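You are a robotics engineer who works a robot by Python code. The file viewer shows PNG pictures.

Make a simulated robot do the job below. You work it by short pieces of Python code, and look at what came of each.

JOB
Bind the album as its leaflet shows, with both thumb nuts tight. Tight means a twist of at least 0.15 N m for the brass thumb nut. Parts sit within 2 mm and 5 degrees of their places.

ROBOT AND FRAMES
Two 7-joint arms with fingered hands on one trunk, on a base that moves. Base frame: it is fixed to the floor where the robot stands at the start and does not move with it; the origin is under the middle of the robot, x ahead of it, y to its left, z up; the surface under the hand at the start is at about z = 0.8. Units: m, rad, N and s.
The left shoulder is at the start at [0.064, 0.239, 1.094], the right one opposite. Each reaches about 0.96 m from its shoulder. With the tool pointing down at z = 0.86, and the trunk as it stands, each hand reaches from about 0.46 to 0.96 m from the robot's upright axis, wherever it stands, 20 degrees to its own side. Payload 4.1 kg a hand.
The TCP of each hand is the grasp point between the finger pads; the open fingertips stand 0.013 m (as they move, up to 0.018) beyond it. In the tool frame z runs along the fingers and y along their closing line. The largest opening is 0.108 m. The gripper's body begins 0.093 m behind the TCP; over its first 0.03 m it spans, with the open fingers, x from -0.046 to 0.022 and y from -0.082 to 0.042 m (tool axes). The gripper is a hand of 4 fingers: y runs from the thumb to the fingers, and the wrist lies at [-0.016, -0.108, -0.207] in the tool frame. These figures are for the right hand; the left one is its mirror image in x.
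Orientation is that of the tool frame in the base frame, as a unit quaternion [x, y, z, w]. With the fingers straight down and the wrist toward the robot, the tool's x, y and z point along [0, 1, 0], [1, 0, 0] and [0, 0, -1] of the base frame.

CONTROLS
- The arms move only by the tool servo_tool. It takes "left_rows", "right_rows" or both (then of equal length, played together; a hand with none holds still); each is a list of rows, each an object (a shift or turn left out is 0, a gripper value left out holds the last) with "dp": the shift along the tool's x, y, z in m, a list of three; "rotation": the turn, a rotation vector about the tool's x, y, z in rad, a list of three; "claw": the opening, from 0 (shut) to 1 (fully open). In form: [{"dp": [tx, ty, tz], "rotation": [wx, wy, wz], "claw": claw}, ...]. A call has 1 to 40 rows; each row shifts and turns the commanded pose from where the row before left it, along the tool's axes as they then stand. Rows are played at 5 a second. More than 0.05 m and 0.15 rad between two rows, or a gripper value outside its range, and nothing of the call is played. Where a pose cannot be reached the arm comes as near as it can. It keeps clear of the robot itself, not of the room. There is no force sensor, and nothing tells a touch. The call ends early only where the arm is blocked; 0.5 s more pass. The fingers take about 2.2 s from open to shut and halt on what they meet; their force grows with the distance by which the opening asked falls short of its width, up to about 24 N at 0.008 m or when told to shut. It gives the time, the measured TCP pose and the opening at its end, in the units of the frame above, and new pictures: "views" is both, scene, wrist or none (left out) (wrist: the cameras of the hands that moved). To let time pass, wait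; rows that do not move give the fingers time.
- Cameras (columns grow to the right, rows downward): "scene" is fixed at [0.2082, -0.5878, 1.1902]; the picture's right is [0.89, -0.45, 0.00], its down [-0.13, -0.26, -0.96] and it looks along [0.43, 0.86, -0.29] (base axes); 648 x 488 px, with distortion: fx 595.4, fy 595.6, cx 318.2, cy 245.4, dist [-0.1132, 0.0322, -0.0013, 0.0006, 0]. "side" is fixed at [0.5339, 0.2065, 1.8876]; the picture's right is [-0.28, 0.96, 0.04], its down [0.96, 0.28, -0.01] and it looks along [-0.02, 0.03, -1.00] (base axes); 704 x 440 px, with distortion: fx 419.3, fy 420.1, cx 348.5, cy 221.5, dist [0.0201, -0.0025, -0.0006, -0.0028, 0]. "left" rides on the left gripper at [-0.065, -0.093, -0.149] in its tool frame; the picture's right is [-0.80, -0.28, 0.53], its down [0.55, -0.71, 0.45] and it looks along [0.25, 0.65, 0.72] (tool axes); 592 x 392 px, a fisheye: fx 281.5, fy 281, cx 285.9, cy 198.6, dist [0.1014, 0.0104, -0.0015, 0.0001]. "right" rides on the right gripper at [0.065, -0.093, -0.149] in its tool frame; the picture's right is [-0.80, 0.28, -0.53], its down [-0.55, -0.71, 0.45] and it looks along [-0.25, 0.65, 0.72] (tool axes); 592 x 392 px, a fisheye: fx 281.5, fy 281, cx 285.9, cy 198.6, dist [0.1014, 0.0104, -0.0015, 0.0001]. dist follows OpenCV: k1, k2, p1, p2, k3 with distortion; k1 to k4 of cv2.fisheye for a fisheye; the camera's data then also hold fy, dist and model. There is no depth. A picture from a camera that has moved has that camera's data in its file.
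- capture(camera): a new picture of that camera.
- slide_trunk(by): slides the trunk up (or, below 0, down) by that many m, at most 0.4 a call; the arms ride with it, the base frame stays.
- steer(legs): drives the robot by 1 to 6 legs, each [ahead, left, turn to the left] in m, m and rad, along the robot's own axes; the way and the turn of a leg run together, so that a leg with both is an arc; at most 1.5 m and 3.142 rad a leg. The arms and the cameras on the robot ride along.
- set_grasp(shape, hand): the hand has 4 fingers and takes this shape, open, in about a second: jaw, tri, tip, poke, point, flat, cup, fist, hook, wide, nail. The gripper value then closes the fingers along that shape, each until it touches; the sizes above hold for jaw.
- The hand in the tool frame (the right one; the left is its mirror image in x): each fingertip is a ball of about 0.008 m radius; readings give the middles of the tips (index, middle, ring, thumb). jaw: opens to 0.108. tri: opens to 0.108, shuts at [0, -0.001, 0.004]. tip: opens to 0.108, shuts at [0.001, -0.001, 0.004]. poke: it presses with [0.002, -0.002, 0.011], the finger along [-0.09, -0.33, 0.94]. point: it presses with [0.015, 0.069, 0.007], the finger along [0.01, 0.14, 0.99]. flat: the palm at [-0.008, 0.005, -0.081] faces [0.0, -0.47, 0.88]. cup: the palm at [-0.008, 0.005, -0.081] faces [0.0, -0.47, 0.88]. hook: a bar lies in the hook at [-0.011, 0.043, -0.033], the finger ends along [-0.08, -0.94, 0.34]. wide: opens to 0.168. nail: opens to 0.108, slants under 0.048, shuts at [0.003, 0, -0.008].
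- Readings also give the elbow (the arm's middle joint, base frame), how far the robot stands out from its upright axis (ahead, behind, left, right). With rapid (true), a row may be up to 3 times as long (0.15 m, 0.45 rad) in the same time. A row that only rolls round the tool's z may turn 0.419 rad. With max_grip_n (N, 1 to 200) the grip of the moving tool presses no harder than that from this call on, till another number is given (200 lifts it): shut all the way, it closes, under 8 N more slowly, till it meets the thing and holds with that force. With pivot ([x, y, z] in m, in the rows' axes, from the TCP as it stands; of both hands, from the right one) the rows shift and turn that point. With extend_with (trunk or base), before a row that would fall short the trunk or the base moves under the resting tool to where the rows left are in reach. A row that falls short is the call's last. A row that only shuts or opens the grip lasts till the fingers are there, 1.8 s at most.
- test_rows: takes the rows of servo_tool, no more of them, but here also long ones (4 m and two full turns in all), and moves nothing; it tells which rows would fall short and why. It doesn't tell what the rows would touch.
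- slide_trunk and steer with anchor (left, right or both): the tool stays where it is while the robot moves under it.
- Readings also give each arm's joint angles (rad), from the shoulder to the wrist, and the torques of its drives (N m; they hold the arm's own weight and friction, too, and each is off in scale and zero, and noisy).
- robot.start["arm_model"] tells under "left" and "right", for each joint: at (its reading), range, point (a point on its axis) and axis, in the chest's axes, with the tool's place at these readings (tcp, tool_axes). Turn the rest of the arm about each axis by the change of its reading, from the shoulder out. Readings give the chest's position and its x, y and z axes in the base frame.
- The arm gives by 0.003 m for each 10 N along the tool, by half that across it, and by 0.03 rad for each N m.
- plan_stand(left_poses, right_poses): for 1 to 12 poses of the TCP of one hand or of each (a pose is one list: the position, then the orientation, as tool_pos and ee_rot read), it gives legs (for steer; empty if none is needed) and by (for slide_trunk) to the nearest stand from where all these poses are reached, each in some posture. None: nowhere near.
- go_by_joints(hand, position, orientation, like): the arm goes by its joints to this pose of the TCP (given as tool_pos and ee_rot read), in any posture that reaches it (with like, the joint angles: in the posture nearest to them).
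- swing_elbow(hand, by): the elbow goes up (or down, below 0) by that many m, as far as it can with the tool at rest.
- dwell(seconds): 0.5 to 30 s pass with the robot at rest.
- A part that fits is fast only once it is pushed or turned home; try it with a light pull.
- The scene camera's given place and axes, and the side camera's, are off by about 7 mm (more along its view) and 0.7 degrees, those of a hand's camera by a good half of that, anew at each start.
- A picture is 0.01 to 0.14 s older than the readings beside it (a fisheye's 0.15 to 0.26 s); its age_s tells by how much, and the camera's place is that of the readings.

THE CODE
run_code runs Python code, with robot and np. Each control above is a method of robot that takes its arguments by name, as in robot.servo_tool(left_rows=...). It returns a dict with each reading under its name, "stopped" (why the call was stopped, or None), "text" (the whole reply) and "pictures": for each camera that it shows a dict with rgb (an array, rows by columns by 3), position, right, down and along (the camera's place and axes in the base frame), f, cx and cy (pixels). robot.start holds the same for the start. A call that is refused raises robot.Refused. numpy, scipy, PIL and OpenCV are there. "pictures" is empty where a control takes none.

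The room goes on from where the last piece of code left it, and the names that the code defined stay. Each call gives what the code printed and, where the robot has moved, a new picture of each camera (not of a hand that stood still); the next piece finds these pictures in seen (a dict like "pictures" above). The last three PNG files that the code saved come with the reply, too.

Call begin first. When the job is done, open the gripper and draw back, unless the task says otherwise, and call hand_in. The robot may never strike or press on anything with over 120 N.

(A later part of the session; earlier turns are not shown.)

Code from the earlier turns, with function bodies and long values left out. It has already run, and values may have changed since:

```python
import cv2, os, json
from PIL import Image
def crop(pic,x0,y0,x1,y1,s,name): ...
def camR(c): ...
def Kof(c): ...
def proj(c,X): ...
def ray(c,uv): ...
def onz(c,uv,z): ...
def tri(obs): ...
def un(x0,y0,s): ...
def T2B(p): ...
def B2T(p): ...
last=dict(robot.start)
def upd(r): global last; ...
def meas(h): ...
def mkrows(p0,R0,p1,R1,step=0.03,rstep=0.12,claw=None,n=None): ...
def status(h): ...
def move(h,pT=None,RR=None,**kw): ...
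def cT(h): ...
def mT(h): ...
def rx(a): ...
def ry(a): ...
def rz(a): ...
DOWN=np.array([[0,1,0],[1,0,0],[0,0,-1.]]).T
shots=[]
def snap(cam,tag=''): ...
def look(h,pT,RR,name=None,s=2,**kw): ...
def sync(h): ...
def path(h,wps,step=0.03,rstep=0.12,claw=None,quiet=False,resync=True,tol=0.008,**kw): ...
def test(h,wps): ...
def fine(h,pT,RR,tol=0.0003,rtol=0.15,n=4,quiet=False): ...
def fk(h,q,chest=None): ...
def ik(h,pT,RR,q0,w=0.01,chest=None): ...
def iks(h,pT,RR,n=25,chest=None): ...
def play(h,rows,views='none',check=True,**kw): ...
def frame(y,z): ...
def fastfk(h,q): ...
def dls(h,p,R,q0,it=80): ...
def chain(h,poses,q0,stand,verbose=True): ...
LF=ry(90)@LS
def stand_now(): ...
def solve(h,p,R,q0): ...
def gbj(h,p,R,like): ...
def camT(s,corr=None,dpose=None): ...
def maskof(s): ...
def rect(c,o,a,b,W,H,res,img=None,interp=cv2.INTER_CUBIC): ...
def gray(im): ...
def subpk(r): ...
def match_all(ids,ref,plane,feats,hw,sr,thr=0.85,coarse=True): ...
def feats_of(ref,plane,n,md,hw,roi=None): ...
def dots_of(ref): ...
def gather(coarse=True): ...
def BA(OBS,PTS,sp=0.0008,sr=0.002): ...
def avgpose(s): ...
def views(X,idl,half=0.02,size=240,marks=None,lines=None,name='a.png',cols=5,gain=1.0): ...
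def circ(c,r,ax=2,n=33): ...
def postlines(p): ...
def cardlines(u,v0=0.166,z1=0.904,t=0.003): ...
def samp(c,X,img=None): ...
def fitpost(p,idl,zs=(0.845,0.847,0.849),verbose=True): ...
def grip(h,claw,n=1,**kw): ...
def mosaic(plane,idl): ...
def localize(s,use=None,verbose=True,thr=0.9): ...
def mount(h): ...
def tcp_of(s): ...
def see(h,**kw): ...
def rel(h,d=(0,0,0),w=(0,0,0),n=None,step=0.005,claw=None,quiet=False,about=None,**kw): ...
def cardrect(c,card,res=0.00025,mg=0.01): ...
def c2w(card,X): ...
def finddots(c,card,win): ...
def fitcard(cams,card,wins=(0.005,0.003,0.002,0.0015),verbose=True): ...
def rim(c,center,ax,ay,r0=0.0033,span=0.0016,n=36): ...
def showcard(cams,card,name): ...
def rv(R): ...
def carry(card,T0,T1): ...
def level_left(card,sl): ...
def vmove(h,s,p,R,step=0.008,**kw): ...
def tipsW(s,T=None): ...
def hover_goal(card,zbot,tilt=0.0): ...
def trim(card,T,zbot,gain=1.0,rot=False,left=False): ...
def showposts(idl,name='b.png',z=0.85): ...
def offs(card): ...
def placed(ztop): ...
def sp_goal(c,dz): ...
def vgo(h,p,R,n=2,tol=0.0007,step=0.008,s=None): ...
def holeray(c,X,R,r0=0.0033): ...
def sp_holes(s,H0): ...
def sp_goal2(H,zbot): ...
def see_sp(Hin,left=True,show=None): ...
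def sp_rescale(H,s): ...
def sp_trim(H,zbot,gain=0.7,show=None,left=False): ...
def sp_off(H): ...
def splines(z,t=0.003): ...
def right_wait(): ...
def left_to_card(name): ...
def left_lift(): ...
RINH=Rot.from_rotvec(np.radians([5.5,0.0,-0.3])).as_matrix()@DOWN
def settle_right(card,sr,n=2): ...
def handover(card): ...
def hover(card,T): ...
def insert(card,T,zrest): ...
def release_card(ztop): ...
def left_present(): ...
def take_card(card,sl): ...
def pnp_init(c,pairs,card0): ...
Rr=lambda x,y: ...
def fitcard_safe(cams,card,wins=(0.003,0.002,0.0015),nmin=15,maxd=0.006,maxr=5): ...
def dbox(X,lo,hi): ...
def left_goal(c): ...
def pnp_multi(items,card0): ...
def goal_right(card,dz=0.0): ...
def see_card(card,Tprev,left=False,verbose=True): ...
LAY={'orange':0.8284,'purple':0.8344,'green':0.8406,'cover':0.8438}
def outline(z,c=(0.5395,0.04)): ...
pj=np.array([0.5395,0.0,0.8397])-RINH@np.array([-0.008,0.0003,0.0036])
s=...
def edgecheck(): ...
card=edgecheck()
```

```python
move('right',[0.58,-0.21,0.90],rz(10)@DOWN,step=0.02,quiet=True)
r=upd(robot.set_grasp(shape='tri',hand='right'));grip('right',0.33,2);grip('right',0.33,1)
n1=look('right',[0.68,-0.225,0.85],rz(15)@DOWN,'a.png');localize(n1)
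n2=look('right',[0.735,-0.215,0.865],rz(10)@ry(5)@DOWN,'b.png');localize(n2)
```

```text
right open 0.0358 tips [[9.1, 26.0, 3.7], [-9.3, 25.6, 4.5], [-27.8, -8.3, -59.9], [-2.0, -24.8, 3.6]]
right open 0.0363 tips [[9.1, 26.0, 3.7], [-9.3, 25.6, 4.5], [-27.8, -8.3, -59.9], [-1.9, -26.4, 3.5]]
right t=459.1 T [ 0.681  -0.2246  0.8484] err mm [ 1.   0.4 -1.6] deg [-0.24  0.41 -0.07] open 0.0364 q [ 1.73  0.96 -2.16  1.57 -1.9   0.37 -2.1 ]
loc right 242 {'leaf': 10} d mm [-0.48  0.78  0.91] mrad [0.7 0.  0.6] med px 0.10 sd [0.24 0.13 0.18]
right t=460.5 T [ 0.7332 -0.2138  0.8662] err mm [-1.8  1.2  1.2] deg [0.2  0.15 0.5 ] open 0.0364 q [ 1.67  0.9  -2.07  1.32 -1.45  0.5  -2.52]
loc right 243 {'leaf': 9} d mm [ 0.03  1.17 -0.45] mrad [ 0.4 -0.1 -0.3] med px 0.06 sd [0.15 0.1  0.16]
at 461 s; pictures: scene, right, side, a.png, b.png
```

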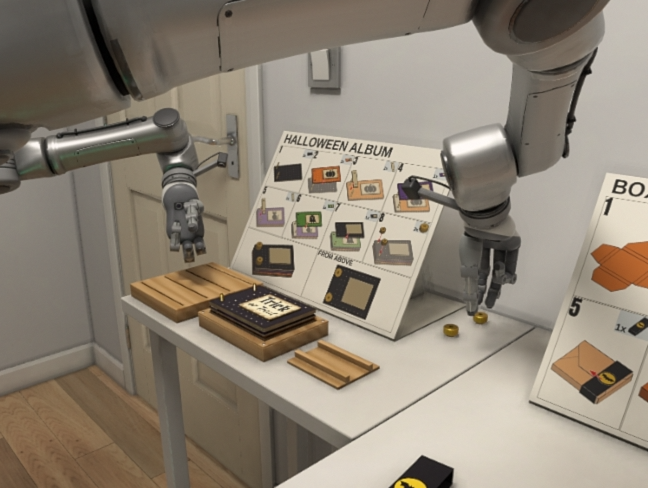

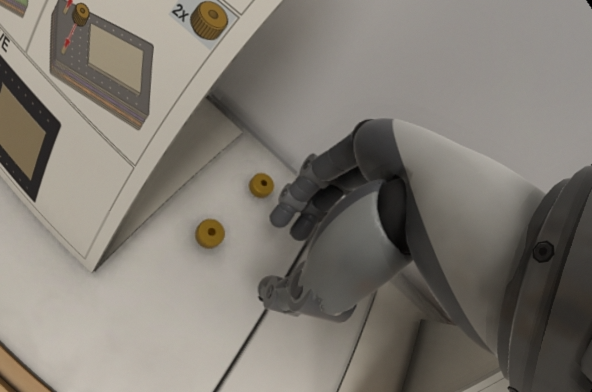

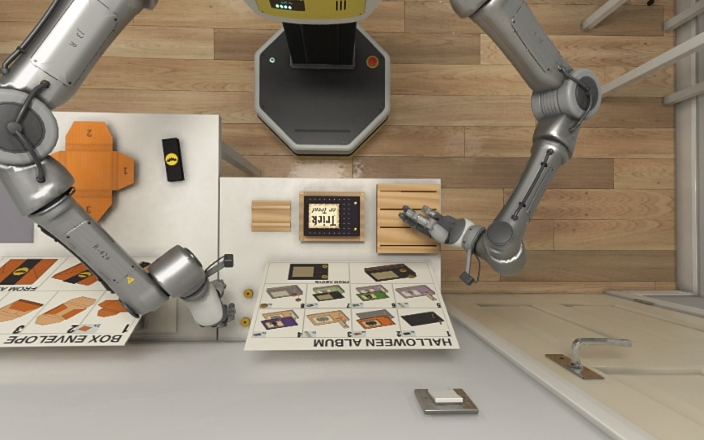

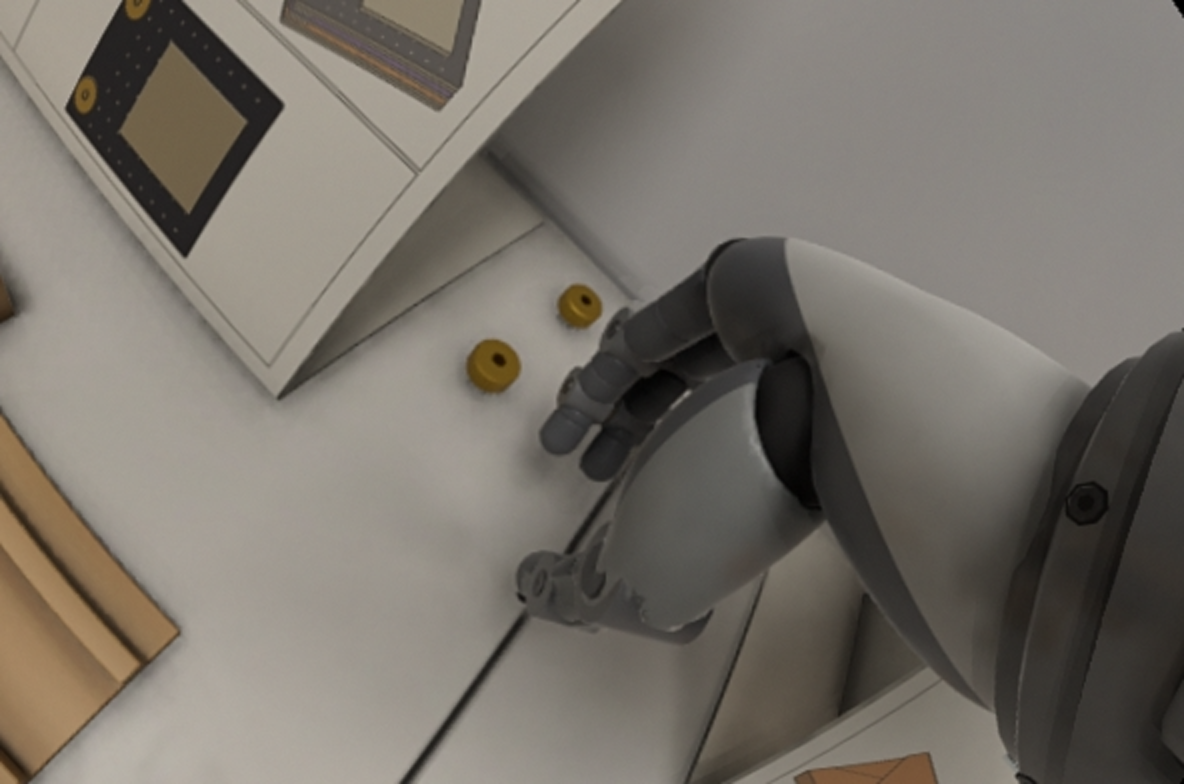

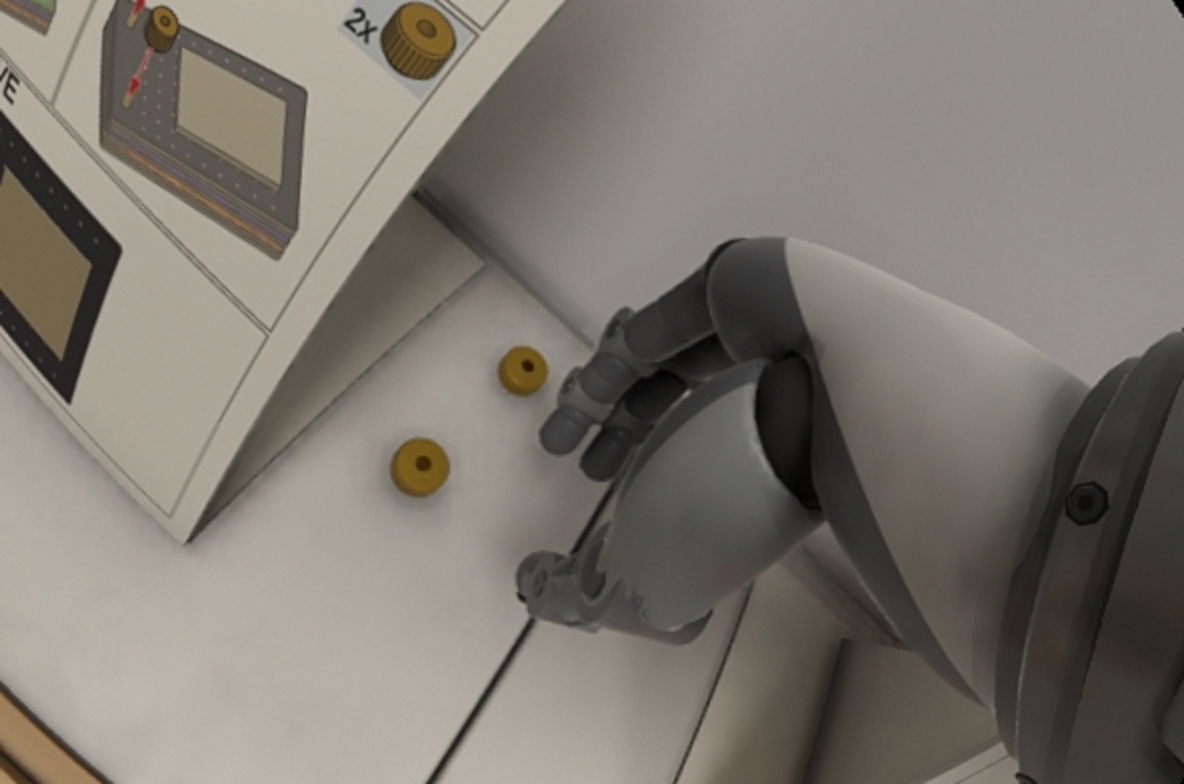

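```python
H2=lambda x,y:((x+.5)/2-.5,(y+.5)/2-.5)
NUT=[]
for k,X0 in enumerate(([0.7355,-0.1705,0.814],[0.8075,-0.1775,0.814])):
    X0=np.array(X0)
    for it in range(2):
        obs=[]
        for i in(5,6,7,8,13,n1['id'],n2['id'])+((21,) if k==0 else ()):
            c=camT(shots[i]);Xh,r_,e=holeray(c,X0,np.eye(3),0.003);obs.append((c,proj(c,Xh)[0]))
        X0,e=tri(obs)
    print(X0,e,r_);NUT.append(X0)
cA,cB=camT(n1),camT(n2)
print('leaf corner',tri([(cA,H2(279,400)),(cB,H2(187,543)),(camT(shots[7]),H2(358,379))]))
print('stand back',tri([(cA,H2(543,224)),(cB,H2(485,266)),(camT(shots[7]),H2(588,227))]))
print('switch',tri([(camT(shots[5]),H2(893,123)),(camT(shots[11]),(334,95))]),tri([(camT(shots[5]),H2(899,3)),(camT(shots[11]),(308,42))]))
ims=[]
for k in range(2):
    X0=NUT[k];views(X0-[0,0,0.006],[n1['id'],n2['id'],5,11],0.02,350,name='t.png',cols=4,lines=[circ(X0,0.011),circ(X0-[0,0,0.010],0.011)],gain=1.3);ims.append(np.array(Image.open('t.png')))
os.remove('t.png');Image.fromarray(np.vstack(ims)).save('a.png')
views([0.85,-0.18,0.80],[n1['id'],n2['id'],5,11],0.06,400,name='b.png',cols=4,lines=[np.array([[u,-0.10,0.8],[u,-0.26,0.8]]) for u in(0.85,0.87)])
print(fk('right',last['right_joint angles'])[2])
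```

```text
[ 0.735  -0.1712  0.8141] [0.7, 0.0, 0.2, 0.2, 0.2, 0.1, 0.2, 0.1] 3.073523725235103
[ 0.8063 -0.1778  0.8143] [0.6, 0.1, 0.1, 0.2, 0.2, 0.1, 0.1] 3.077775558073261
leaf corner (array([ 0.6563, -0.126 ,  0.8009]), [0.6, 1.1, 0.9])
stand back (array([ 0.8466, -0.1271,  0.8002]), [0.4, 0.7, 0.6])
switch (array([0.8114, 0.1559, 1.1391]), [0.2, 0.1]) (array([0.8548, 0.2706, 1.2358]), [0.7, 0.6])
[[ 0.0712 -0.1674  1.1703]
 [ 0.0927 -0.2339  1.193 ]
 [ 0.1867 -0.2936  1.2212]
 [ 0.4234 -0.4148  1.2673]
 [ 0.5215 -0.391   1.223 ]
 [ 0.6451 -0.2503  1.0831]
 [ 0.6739 -0.2447  1.0365]]
at 461 s; pictures: a.png, b.png
```

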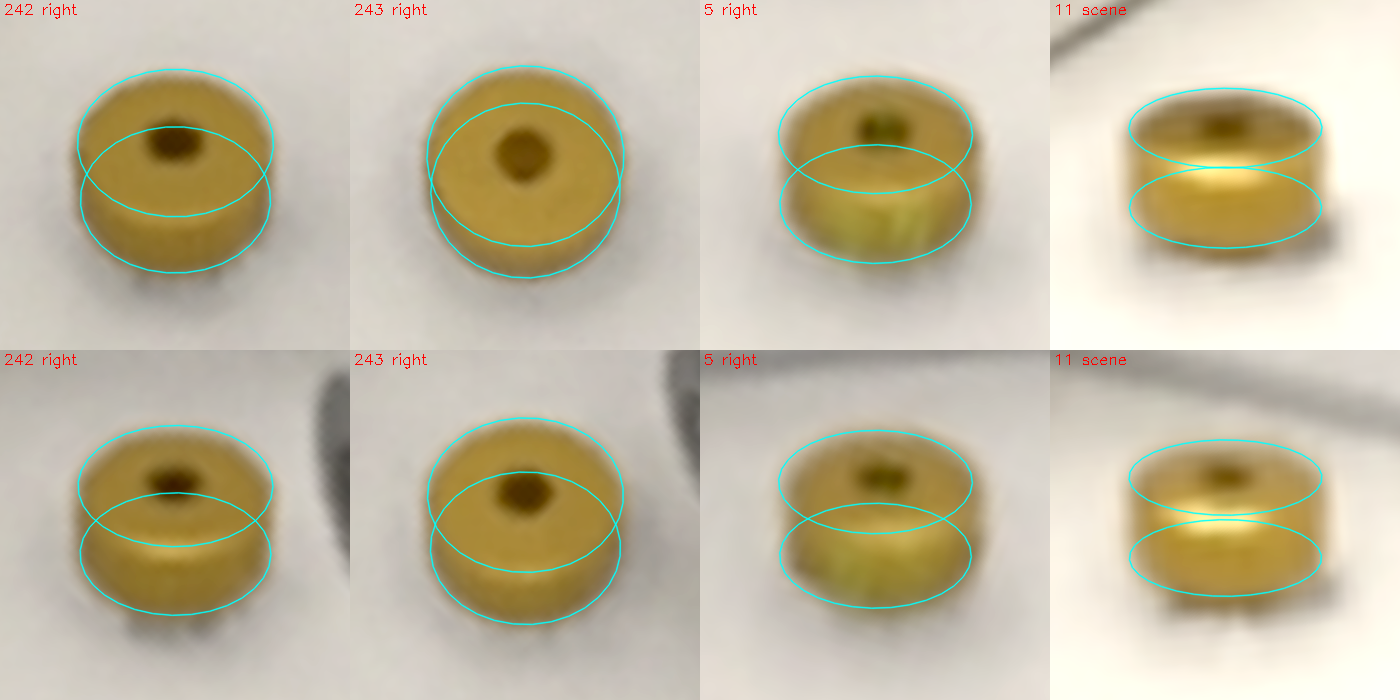

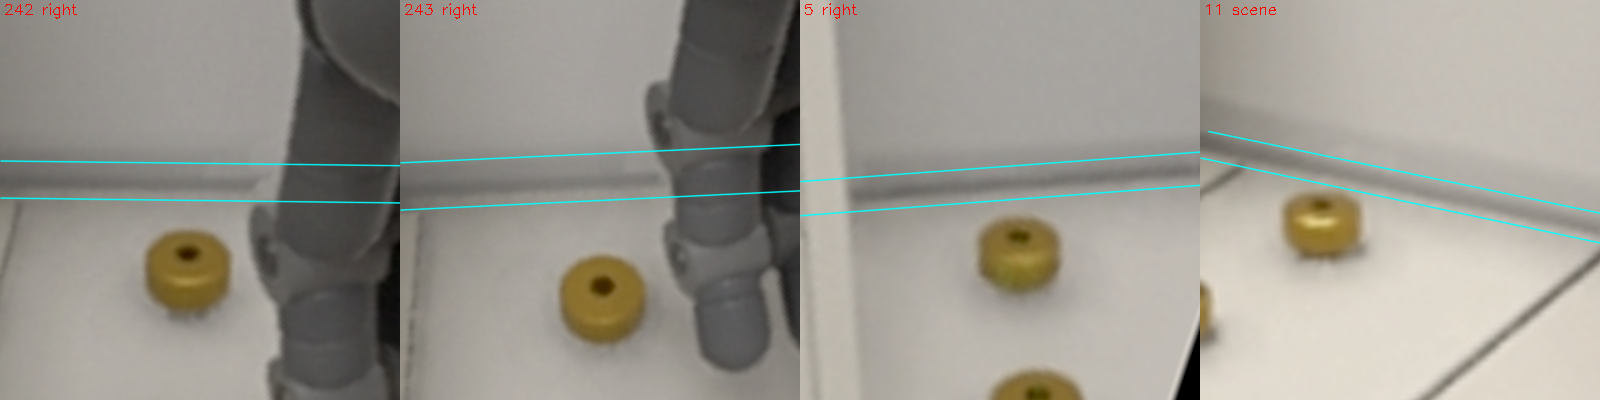

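```python
import inspect
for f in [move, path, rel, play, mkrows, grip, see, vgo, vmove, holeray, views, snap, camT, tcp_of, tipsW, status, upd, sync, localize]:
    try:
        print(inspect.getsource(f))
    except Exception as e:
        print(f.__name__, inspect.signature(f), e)
status('right'); status('left')
```

```text
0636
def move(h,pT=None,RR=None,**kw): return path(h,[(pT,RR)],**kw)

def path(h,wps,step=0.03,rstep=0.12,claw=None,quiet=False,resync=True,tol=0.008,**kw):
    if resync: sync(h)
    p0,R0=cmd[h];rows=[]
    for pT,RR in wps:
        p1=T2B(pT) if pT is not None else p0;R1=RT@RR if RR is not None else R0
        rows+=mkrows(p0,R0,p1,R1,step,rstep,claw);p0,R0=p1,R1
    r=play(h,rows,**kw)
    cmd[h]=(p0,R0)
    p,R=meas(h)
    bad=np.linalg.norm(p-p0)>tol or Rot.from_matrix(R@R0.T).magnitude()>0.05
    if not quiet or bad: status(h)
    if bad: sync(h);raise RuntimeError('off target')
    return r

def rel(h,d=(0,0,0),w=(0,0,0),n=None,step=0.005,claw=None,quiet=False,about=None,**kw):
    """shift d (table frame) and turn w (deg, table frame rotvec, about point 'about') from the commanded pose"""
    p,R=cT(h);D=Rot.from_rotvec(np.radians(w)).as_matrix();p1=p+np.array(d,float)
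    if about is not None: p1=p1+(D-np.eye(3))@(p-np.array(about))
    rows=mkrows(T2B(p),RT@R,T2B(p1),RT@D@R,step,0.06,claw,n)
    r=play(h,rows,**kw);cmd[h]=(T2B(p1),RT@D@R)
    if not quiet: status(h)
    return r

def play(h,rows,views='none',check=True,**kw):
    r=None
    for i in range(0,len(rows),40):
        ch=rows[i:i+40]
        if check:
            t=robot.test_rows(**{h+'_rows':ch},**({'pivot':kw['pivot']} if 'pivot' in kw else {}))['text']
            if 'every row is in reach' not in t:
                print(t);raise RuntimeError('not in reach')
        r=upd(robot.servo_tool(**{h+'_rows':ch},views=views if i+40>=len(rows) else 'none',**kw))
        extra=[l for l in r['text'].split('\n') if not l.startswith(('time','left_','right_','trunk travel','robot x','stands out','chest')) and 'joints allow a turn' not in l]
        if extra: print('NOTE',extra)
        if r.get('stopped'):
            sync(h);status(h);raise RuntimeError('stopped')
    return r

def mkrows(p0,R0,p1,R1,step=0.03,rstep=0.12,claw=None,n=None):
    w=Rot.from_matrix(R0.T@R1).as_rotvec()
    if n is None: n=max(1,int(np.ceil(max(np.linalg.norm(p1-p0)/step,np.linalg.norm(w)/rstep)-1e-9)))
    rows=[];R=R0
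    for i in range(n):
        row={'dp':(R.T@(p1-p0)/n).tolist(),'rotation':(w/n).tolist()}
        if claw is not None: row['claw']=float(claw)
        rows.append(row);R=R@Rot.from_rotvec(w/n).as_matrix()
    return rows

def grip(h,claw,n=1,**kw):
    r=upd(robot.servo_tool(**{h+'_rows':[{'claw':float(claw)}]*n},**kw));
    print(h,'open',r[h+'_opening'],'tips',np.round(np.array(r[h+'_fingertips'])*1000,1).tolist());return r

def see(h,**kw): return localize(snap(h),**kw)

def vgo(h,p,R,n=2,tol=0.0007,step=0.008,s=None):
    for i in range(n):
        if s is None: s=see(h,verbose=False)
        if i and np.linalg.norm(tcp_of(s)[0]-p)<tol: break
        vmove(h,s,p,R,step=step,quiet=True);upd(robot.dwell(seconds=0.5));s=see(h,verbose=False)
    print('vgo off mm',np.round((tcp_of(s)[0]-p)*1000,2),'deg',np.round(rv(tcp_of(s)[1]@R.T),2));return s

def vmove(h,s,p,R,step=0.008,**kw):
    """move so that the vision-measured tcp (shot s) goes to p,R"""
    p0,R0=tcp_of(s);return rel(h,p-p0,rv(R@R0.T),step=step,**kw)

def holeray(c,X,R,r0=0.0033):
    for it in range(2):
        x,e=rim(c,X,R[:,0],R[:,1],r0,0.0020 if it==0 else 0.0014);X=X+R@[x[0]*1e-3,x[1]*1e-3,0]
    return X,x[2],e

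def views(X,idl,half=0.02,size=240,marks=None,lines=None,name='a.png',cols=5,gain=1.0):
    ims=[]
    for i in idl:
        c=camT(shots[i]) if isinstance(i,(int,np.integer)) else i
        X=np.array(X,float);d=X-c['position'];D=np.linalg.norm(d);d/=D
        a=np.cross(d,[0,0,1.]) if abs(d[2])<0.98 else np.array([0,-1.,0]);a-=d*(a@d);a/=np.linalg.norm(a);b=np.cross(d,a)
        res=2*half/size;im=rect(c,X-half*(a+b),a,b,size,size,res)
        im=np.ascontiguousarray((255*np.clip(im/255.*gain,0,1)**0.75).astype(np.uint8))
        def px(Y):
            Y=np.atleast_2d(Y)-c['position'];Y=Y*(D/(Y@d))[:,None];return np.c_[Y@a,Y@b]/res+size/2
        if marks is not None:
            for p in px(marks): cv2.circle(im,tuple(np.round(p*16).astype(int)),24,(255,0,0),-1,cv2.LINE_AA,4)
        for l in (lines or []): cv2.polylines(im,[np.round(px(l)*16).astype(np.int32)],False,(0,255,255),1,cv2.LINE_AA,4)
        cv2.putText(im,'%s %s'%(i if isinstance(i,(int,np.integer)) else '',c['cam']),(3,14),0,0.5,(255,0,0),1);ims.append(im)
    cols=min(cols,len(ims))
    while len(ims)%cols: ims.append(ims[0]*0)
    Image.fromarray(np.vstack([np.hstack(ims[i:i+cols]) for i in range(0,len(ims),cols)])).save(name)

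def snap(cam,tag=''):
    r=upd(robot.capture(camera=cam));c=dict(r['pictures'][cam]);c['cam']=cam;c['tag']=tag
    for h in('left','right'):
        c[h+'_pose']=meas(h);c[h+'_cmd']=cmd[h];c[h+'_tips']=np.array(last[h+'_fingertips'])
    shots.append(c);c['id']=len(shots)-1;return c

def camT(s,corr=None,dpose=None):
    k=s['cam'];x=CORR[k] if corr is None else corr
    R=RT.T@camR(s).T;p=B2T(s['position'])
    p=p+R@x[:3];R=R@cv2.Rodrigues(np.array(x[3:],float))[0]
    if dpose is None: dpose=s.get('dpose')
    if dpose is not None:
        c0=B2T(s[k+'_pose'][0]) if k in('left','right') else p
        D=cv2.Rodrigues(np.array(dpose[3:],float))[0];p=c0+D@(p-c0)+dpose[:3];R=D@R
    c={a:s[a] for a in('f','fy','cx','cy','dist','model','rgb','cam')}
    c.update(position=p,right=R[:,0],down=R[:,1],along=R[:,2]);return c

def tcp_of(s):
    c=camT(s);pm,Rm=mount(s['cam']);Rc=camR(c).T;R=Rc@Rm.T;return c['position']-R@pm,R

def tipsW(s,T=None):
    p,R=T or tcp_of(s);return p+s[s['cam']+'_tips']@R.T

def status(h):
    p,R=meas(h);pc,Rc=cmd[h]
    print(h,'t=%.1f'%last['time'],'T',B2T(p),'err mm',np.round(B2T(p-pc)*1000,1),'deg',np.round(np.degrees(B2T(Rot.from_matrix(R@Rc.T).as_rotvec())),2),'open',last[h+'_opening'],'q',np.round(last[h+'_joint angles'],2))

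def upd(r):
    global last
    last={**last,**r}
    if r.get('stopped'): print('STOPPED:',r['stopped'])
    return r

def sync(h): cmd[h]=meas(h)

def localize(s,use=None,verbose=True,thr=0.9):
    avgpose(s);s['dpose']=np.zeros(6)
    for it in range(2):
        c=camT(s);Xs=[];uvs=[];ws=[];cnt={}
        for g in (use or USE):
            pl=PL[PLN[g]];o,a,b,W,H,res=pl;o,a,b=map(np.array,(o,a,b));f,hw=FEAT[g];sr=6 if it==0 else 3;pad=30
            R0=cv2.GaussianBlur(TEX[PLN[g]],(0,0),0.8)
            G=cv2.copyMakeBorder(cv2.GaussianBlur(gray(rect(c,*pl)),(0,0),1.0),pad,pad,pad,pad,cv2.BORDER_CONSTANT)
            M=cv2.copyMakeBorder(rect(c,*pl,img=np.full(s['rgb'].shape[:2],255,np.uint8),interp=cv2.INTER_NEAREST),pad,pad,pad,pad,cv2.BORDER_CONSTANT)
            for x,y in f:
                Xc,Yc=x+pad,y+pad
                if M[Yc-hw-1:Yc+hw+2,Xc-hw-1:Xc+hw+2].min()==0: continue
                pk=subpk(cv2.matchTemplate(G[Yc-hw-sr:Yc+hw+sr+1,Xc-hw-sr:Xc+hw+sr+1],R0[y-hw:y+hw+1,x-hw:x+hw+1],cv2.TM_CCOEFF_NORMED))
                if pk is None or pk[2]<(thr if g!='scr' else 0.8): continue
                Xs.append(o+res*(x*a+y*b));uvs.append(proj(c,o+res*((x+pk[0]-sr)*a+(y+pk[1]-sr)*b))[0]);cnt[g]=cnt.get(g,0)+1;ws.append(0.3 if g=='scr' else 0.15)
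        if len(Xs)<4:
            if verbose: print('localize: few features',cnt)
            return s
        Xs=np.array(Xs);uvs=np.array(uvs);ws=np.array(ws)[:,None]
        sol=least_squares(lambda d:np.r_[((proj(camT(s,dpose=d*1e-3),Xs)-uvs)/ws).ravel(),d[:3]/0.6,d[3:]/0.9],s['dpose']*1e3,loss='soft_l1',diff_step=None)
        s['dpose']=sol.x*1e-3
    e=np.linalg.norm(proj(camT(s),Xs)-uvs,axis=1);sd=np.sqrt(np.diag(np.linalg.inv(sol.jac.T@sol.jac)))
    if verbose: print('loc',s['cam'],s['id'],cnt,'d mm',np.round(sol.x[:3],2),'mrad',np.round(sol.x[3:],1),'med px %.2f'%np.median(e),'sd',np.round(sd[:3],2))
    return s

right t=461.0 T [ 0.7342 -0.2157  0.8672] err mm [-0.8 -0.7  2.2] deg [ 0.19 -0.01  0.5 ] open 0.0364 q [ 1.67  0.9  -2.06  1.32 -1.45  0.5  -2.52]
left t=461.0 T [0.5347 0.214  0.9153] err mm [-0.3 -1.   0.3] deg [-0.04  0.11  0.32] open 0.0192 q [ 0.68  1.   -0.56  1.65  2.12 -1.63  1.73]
at 461 s; pictures: none, as the robot has not moved
```

```python
s=see('right'); sl=see('left'); sc=snap('scene'); sd=snap('side')
Image.fromarray(np.vstack([s['rgb'],sl['rgb']])).resize((1184,1568),Image.LANCZOS).save('a.png')
Image.fromarray(sc['rgb']).resize((1296,976),Image.LANCZOS).save('b.png')
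Image.fromarray(sd['rgb']).resize((1408,880),Image.LANCZOS).save('c.png')
print(DOWN, LF, s['id'])
```

```text
loc right 244 {'leaf': 9} d mm [ 0.03  1.17 -0.45] mrad [ 0.4 -0.1 -0.3] med px 0.06 sd [0.15 0.1  0.16]
loc left 245 {'leaf': 35} d mm [ 0.38  0.99 -0.12] mrad [-0.9 -0.3  0.1] med px 0.09 sd [0.07 0.14 0.15]
[[ 0.  1.  0.]
 [ 1.  0.  0.]
 [ 0.  0. -1.]] [[-0.9664  0.     -0.2571]
 [ 0.2571  0.     -0.9664]
 [-0.     -1.     -0.    ]] 244
at 461 s; pictures: a.png, b.png, c.png
```

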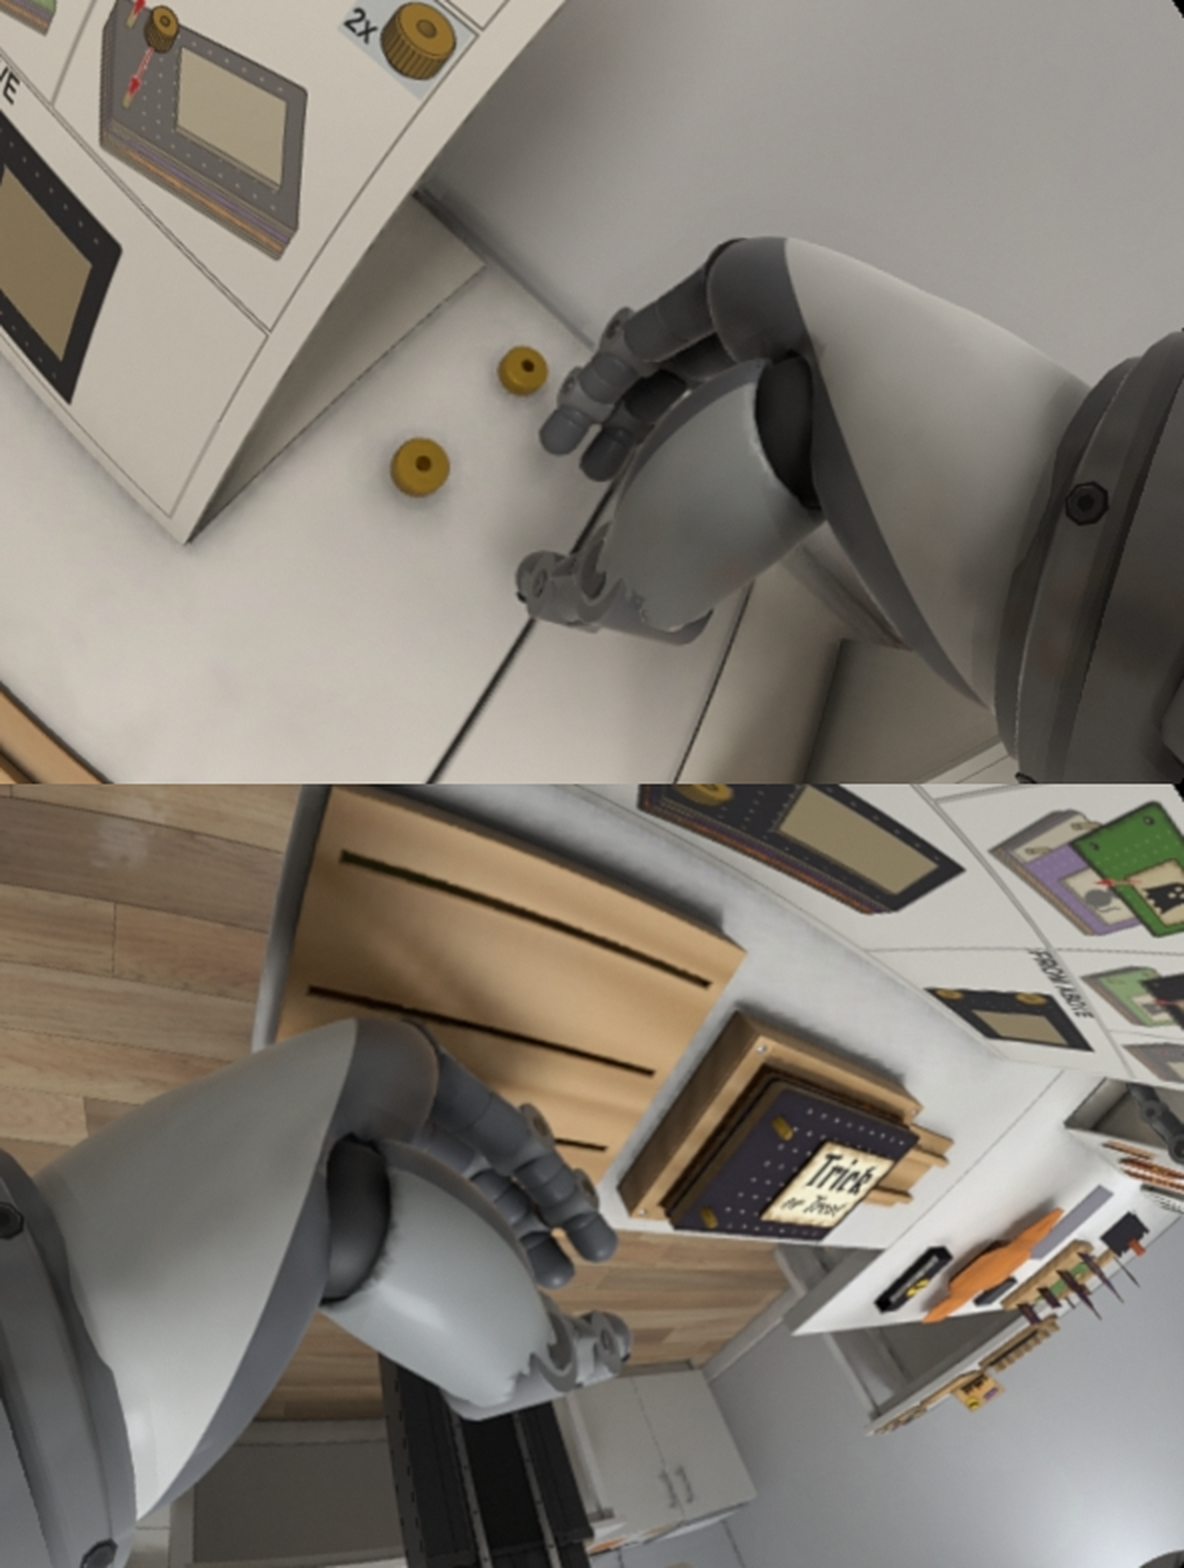

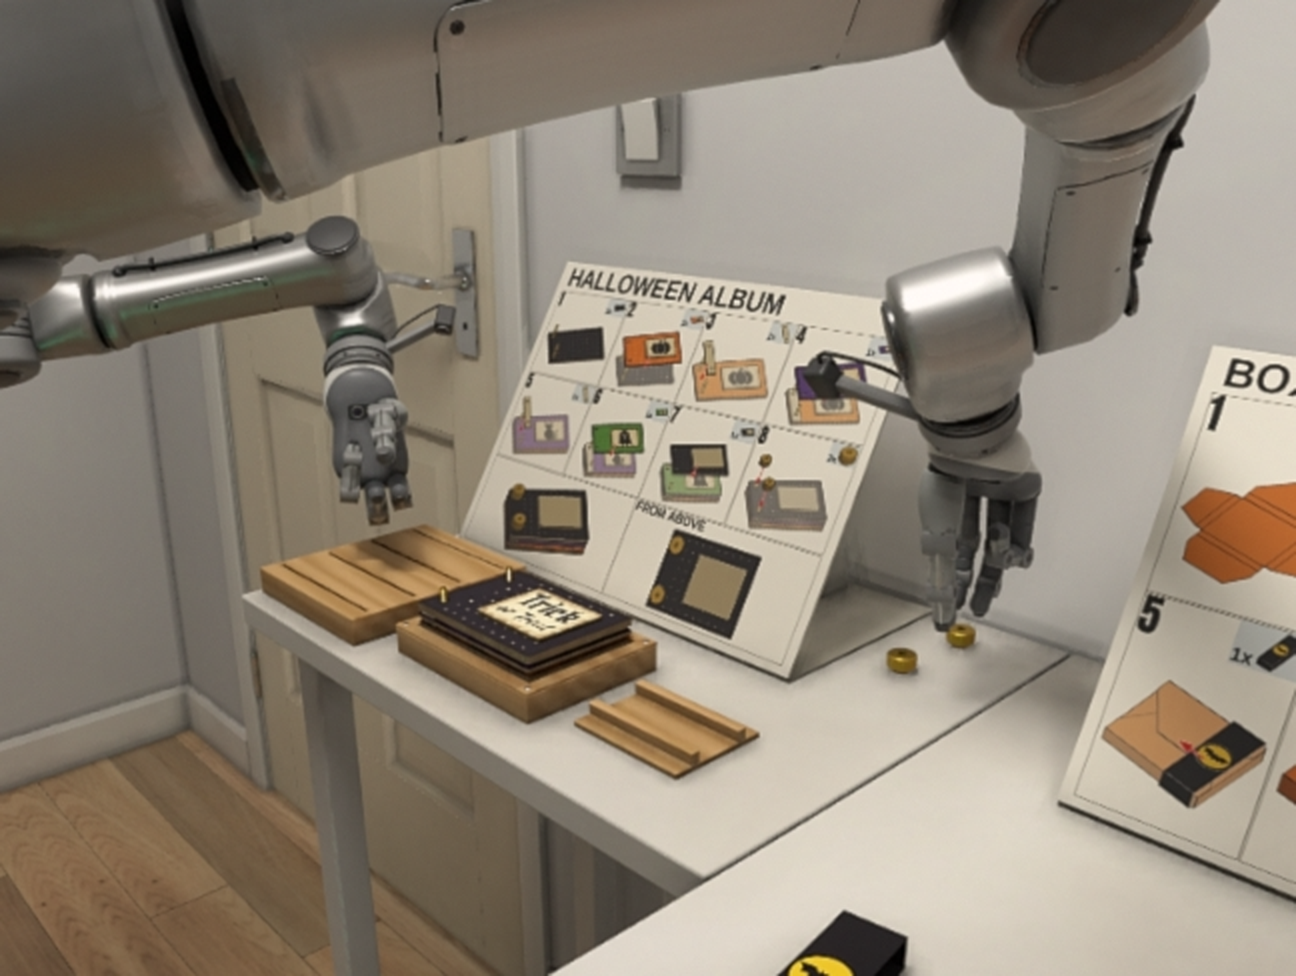

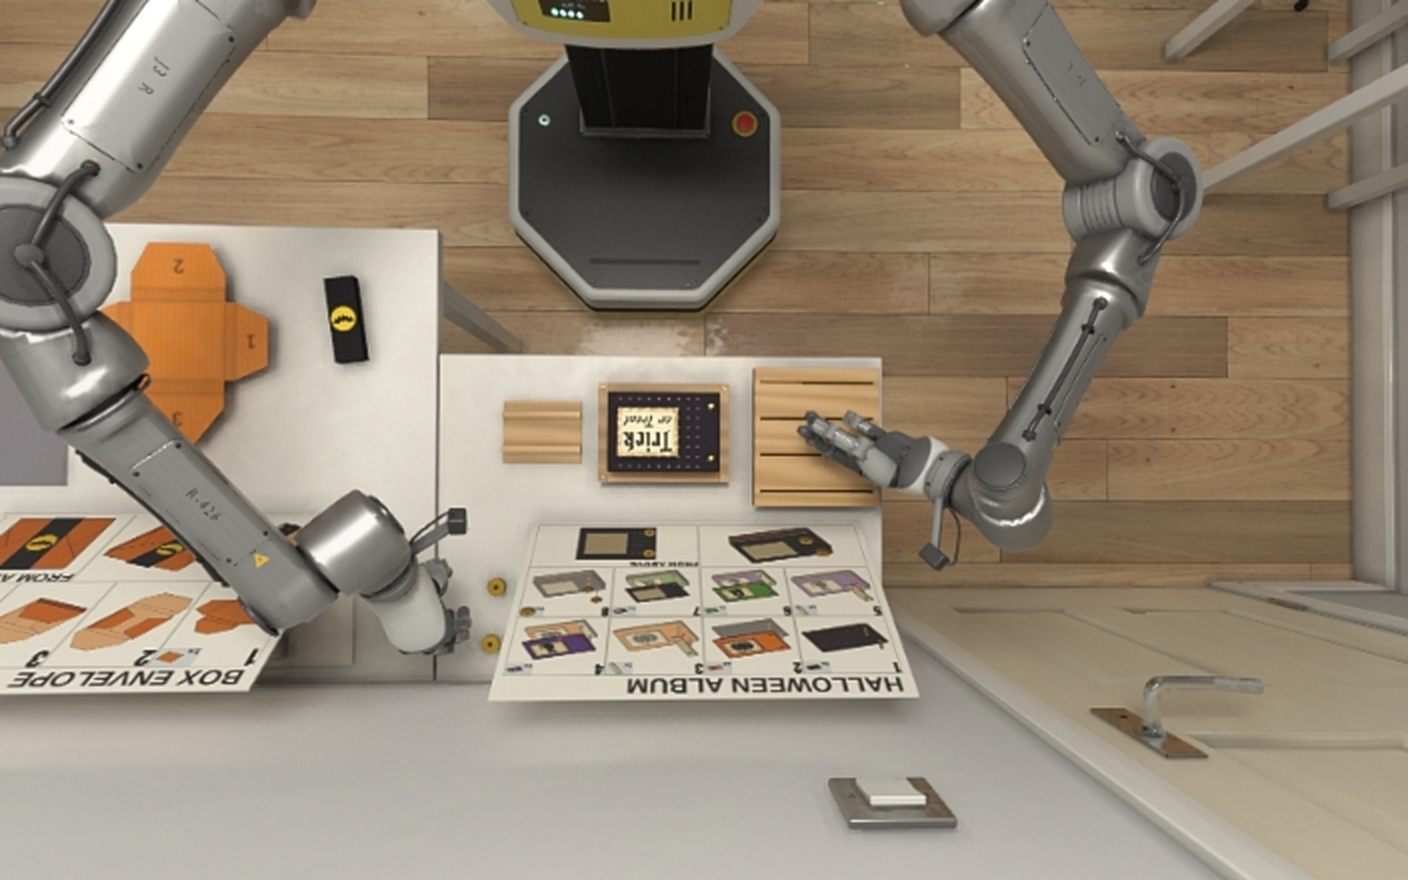

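```python
RN=rz(10)@DOWN
pn=NUT[0]-RN@np.array([-0.0005,0.0012,0]); pn[2]=0.8145
move('right',pn+[0,0,0.03],RN,step=0.012)
upd(robot.dwell(seconds=0.5))
s=vgo('right',pn+[0,0,0.03],RN,n=2)
c=camT(s); X,r,e=holeray(c,NUT[0].copy(),np.eye(3),0.003); print(X,r,e)
print(np.round(tipsW(s),4))
sc=snap('scene')
views(NUT[0],[s['id'],sc['id']],0.06,600,marks=np.vstack([NUT[0],tipsW(s)]),lines=[circ(NUT[0],0.011)])
```

```text
right t=462.5 T [ 0.7343 -0.1707  0.8453] err mm [0.6 0.2 0.8] deg [-0.07  0.25 -0.1 ] open 0.0364 q [ 1.72  0.78 -2.13  1.35 -1.75  0.43 -2.11]
vgo off mm [-0.11 -0.23  0.57] deg [-0.09 -0.36 -0.01]
[ 0.7346 -0.1703  0.8141] 3.065188784453477 0.1308197139711027
[[ 0.7576 -0.1577  0.8415]
 [ 0.7603 -0.1754  0.8406]
 [ 0.7299 -0.1999  0.905 ]
 [ 0.7079 -0.1776  0.8414]]
at 465 s; pictures: scene, right, side, a.png
```

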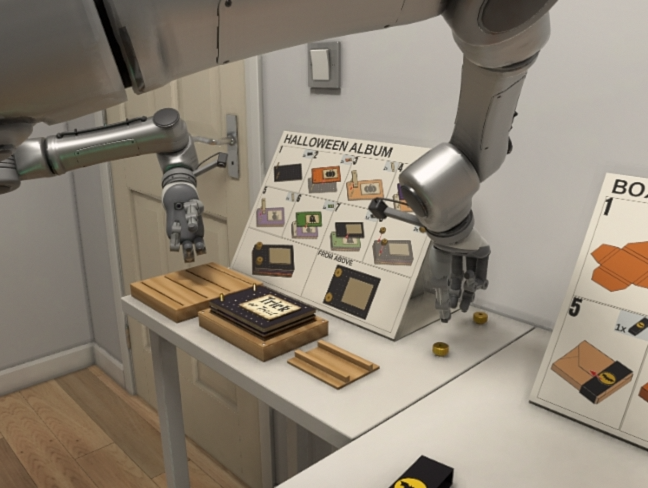

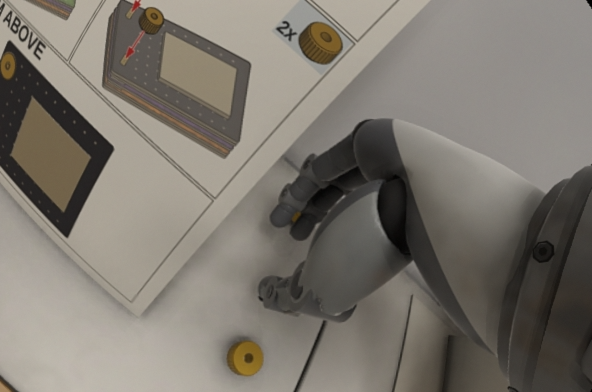

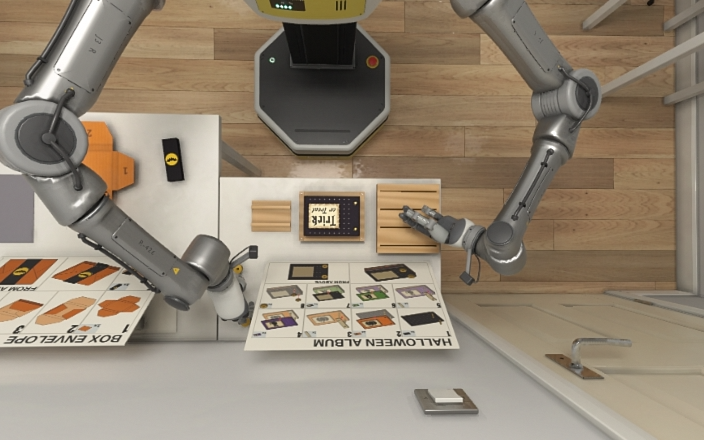

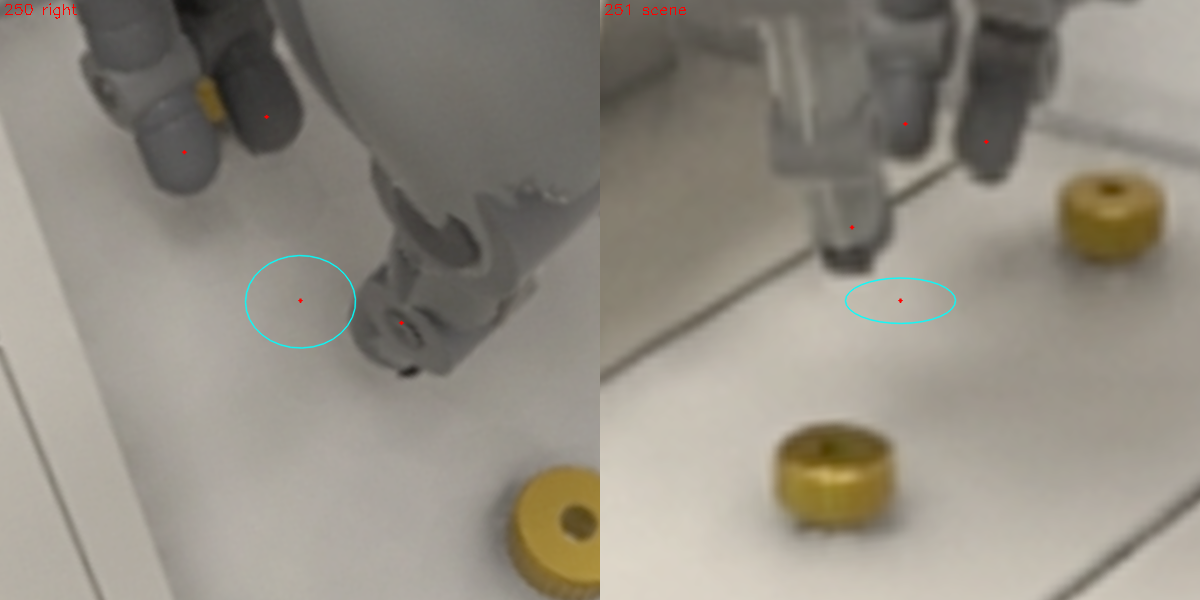

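```python
for i in range(244,252):
    s_=shots[i]; print(i,s_['cam'],B2T(s_['right_pose'][0]),B2T(s_['right_cmd'][0]),s_.get('dpose'),s_.get('age_s'))
ims=[shots[i]['rgb'] for i in (244,248,249,250)]
Image.fromarray(np.vstack([np.hstack(ims[:2]),np.hstack(ims[2:])])).save('a.png')
print(NUT)
views(NUT[0],[246,251,247],0.08,500,marks=NUT,name='b.png')
```

```text
244 right [ 0.7342 -0.2157  0.8672] [ 0.735 -0.215  0.865] [ 0.      0.0012 -0.0005  0.0004 -0.0001 -0.0003] 0.224
245 left [ 0.7342 -0.2157  0.8672] [ 0.735 -0.215  0.865] [ 0.0004  0.001  -0.0001 -0.0009 -0.0003  0.0001] 0.172
246 scene [ 0.7342 -0.2157  0.8672] [ 0.735 -0.215  0.865] None 0.041
247 side [ 0.7342 -0.2157  0.8672] [ 0.735 -0.215  0.865] None 0.049
248 right [ 0.7341 -0.1709  0.8451] [ 0.7337 -0.1709  0.8445] [ 0.0007  0.0012 -0.0005  0.0014 -0.0004 -0.0003] 0.245
249 right [ 0.7315 -0.1702  0.8441] [ 0.732  -0.1723  0.8445] [ 0.0011 -0.0002 -0.0001  0.0001 -0.0003  0.0001] 0.248
250 right [ 0.7339 -0.1706  0.8462] [ 0.7333 -0.1724  0.8453] [ 0.0006  0.     -0.0009  0.0006  0.     -0.0007] 0.246
251 scene [ 0.7339 -0.1706  0.8462] [ 0.7333 -0.1724  0.8453] None 0.03
[array([ 0.735 , -0.1712,  0.8141]), array([ 0.8063, -0.1778,  0.8143])]
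at 465 s; pictures: a.png, b.png
```

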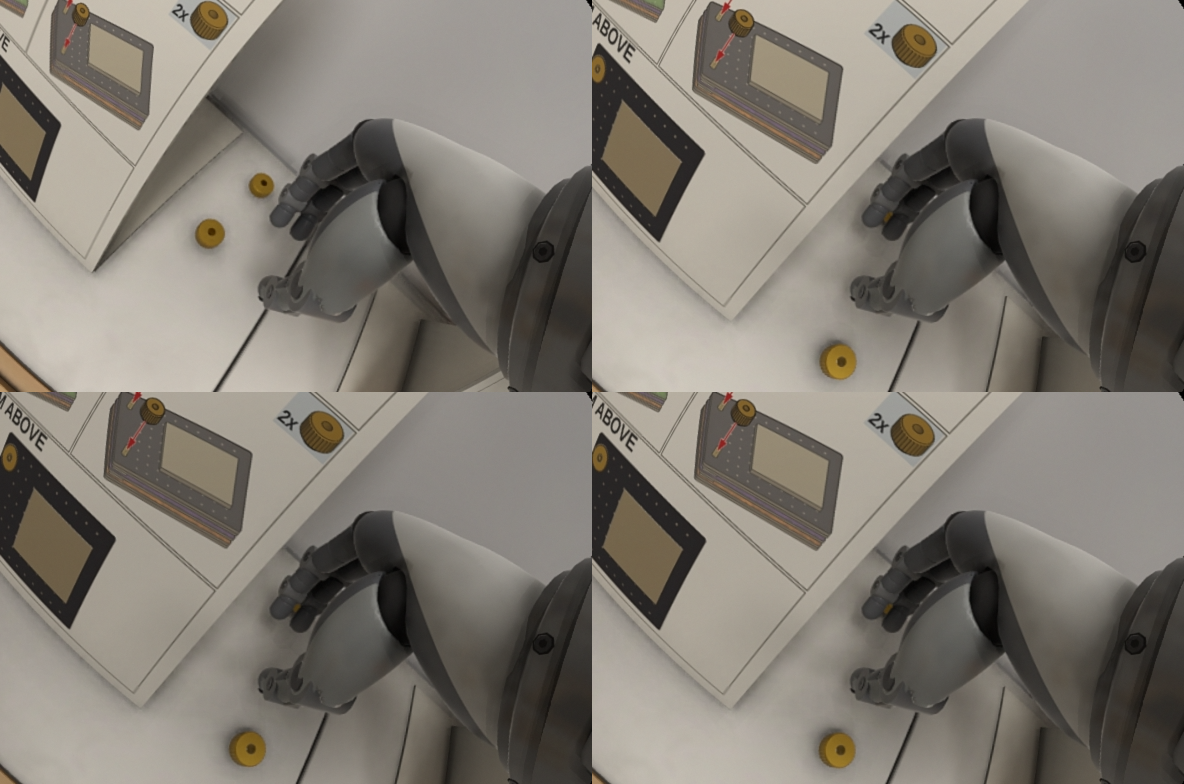

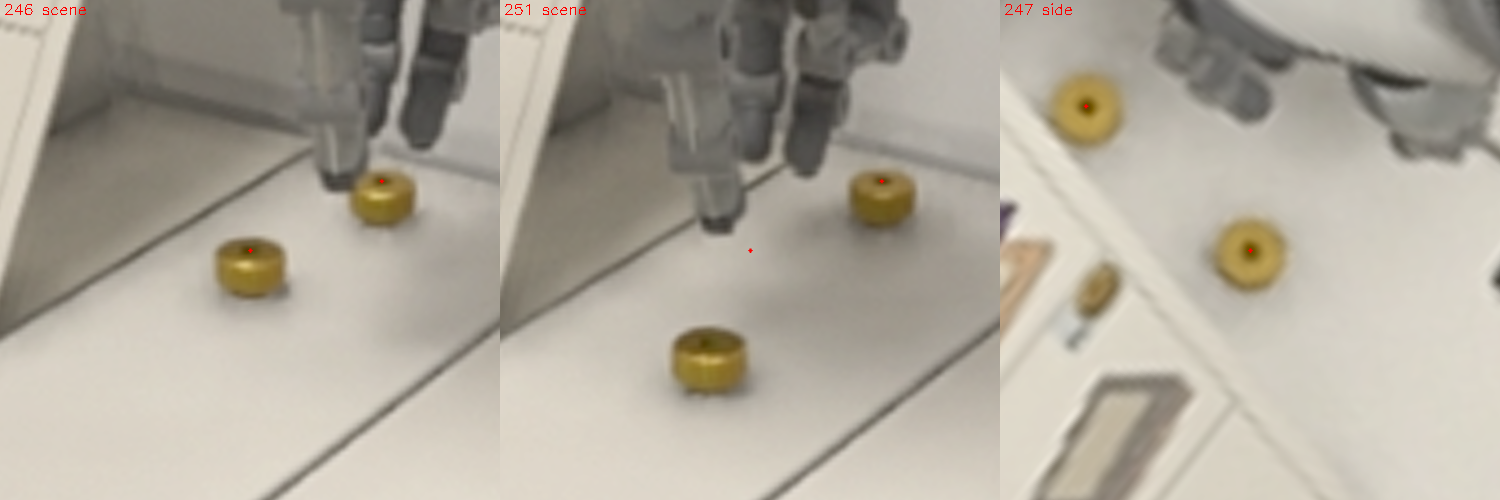

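```python
c=camT(shots[250]);cs=camT(shots[251])
X=tri([(c,(250,358)),(cs,(440.5,345))]);print(X)
X=np.array(X[0] if isinstance(X,tuple) else X);
d=ray(c,(250,358));d=np.array(d).ravel()[-3:];X=c['position']+d*(0.8141-c['position'][2])/d[2];print(X)
for i in (248,249,250):
    print(i,holeray(camT(shots[i]),X.copy(),np.eye(3),0.003))
Xn=np.mean([holeray(camT(shots[i]),X.copy(),np.eye(3),0.003)[0] for i in (248,249,250)],0)
sd=snap('side');sl=see('left')
views(Xn,[250,251,sd['id']],0.025,450,marks=[Xn],lines=[circ(Xn,0.011)],name='b.png')
views([0.54,0.04,0.84],[245,sl['id'],246,251,247,sd['id']],0.1,450,name='a.png',cols=2)
print(Xn,Xn-NUT[0])
```

```text
(array([ 0.6725, -0.1977,  0.8143]), [0.7, 0.3])
[ 0.6729 -0.1981  0.8141]
248 (array([ 0.6722, -0.197 ,  0.8141]), np.float64(3.2155071730600278), np.float64(0.038913994543216646))
249 (array([ 0.6722, -0.197 ,  0.8141]), np.float64(3.193530463877844), np.float64(0.02862463124784642))
250 (array([ 0.6724, -0.197 ,  0.8141]), np.float64(3.1825421301512464), np.float64(0.03462536669182881))
loc left 253 {'leaf': 35} d mm [ 0.24  0.62 -0.16] mrad [-1.3  0.   2. ] med px 0.08 sd [0.08 0.14 0.15]
[ 0.6723 -0.197   0.8141] [-0.0627 -0.0258 -0.    ]
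at 465 s; pictures: b.png, a.png
```

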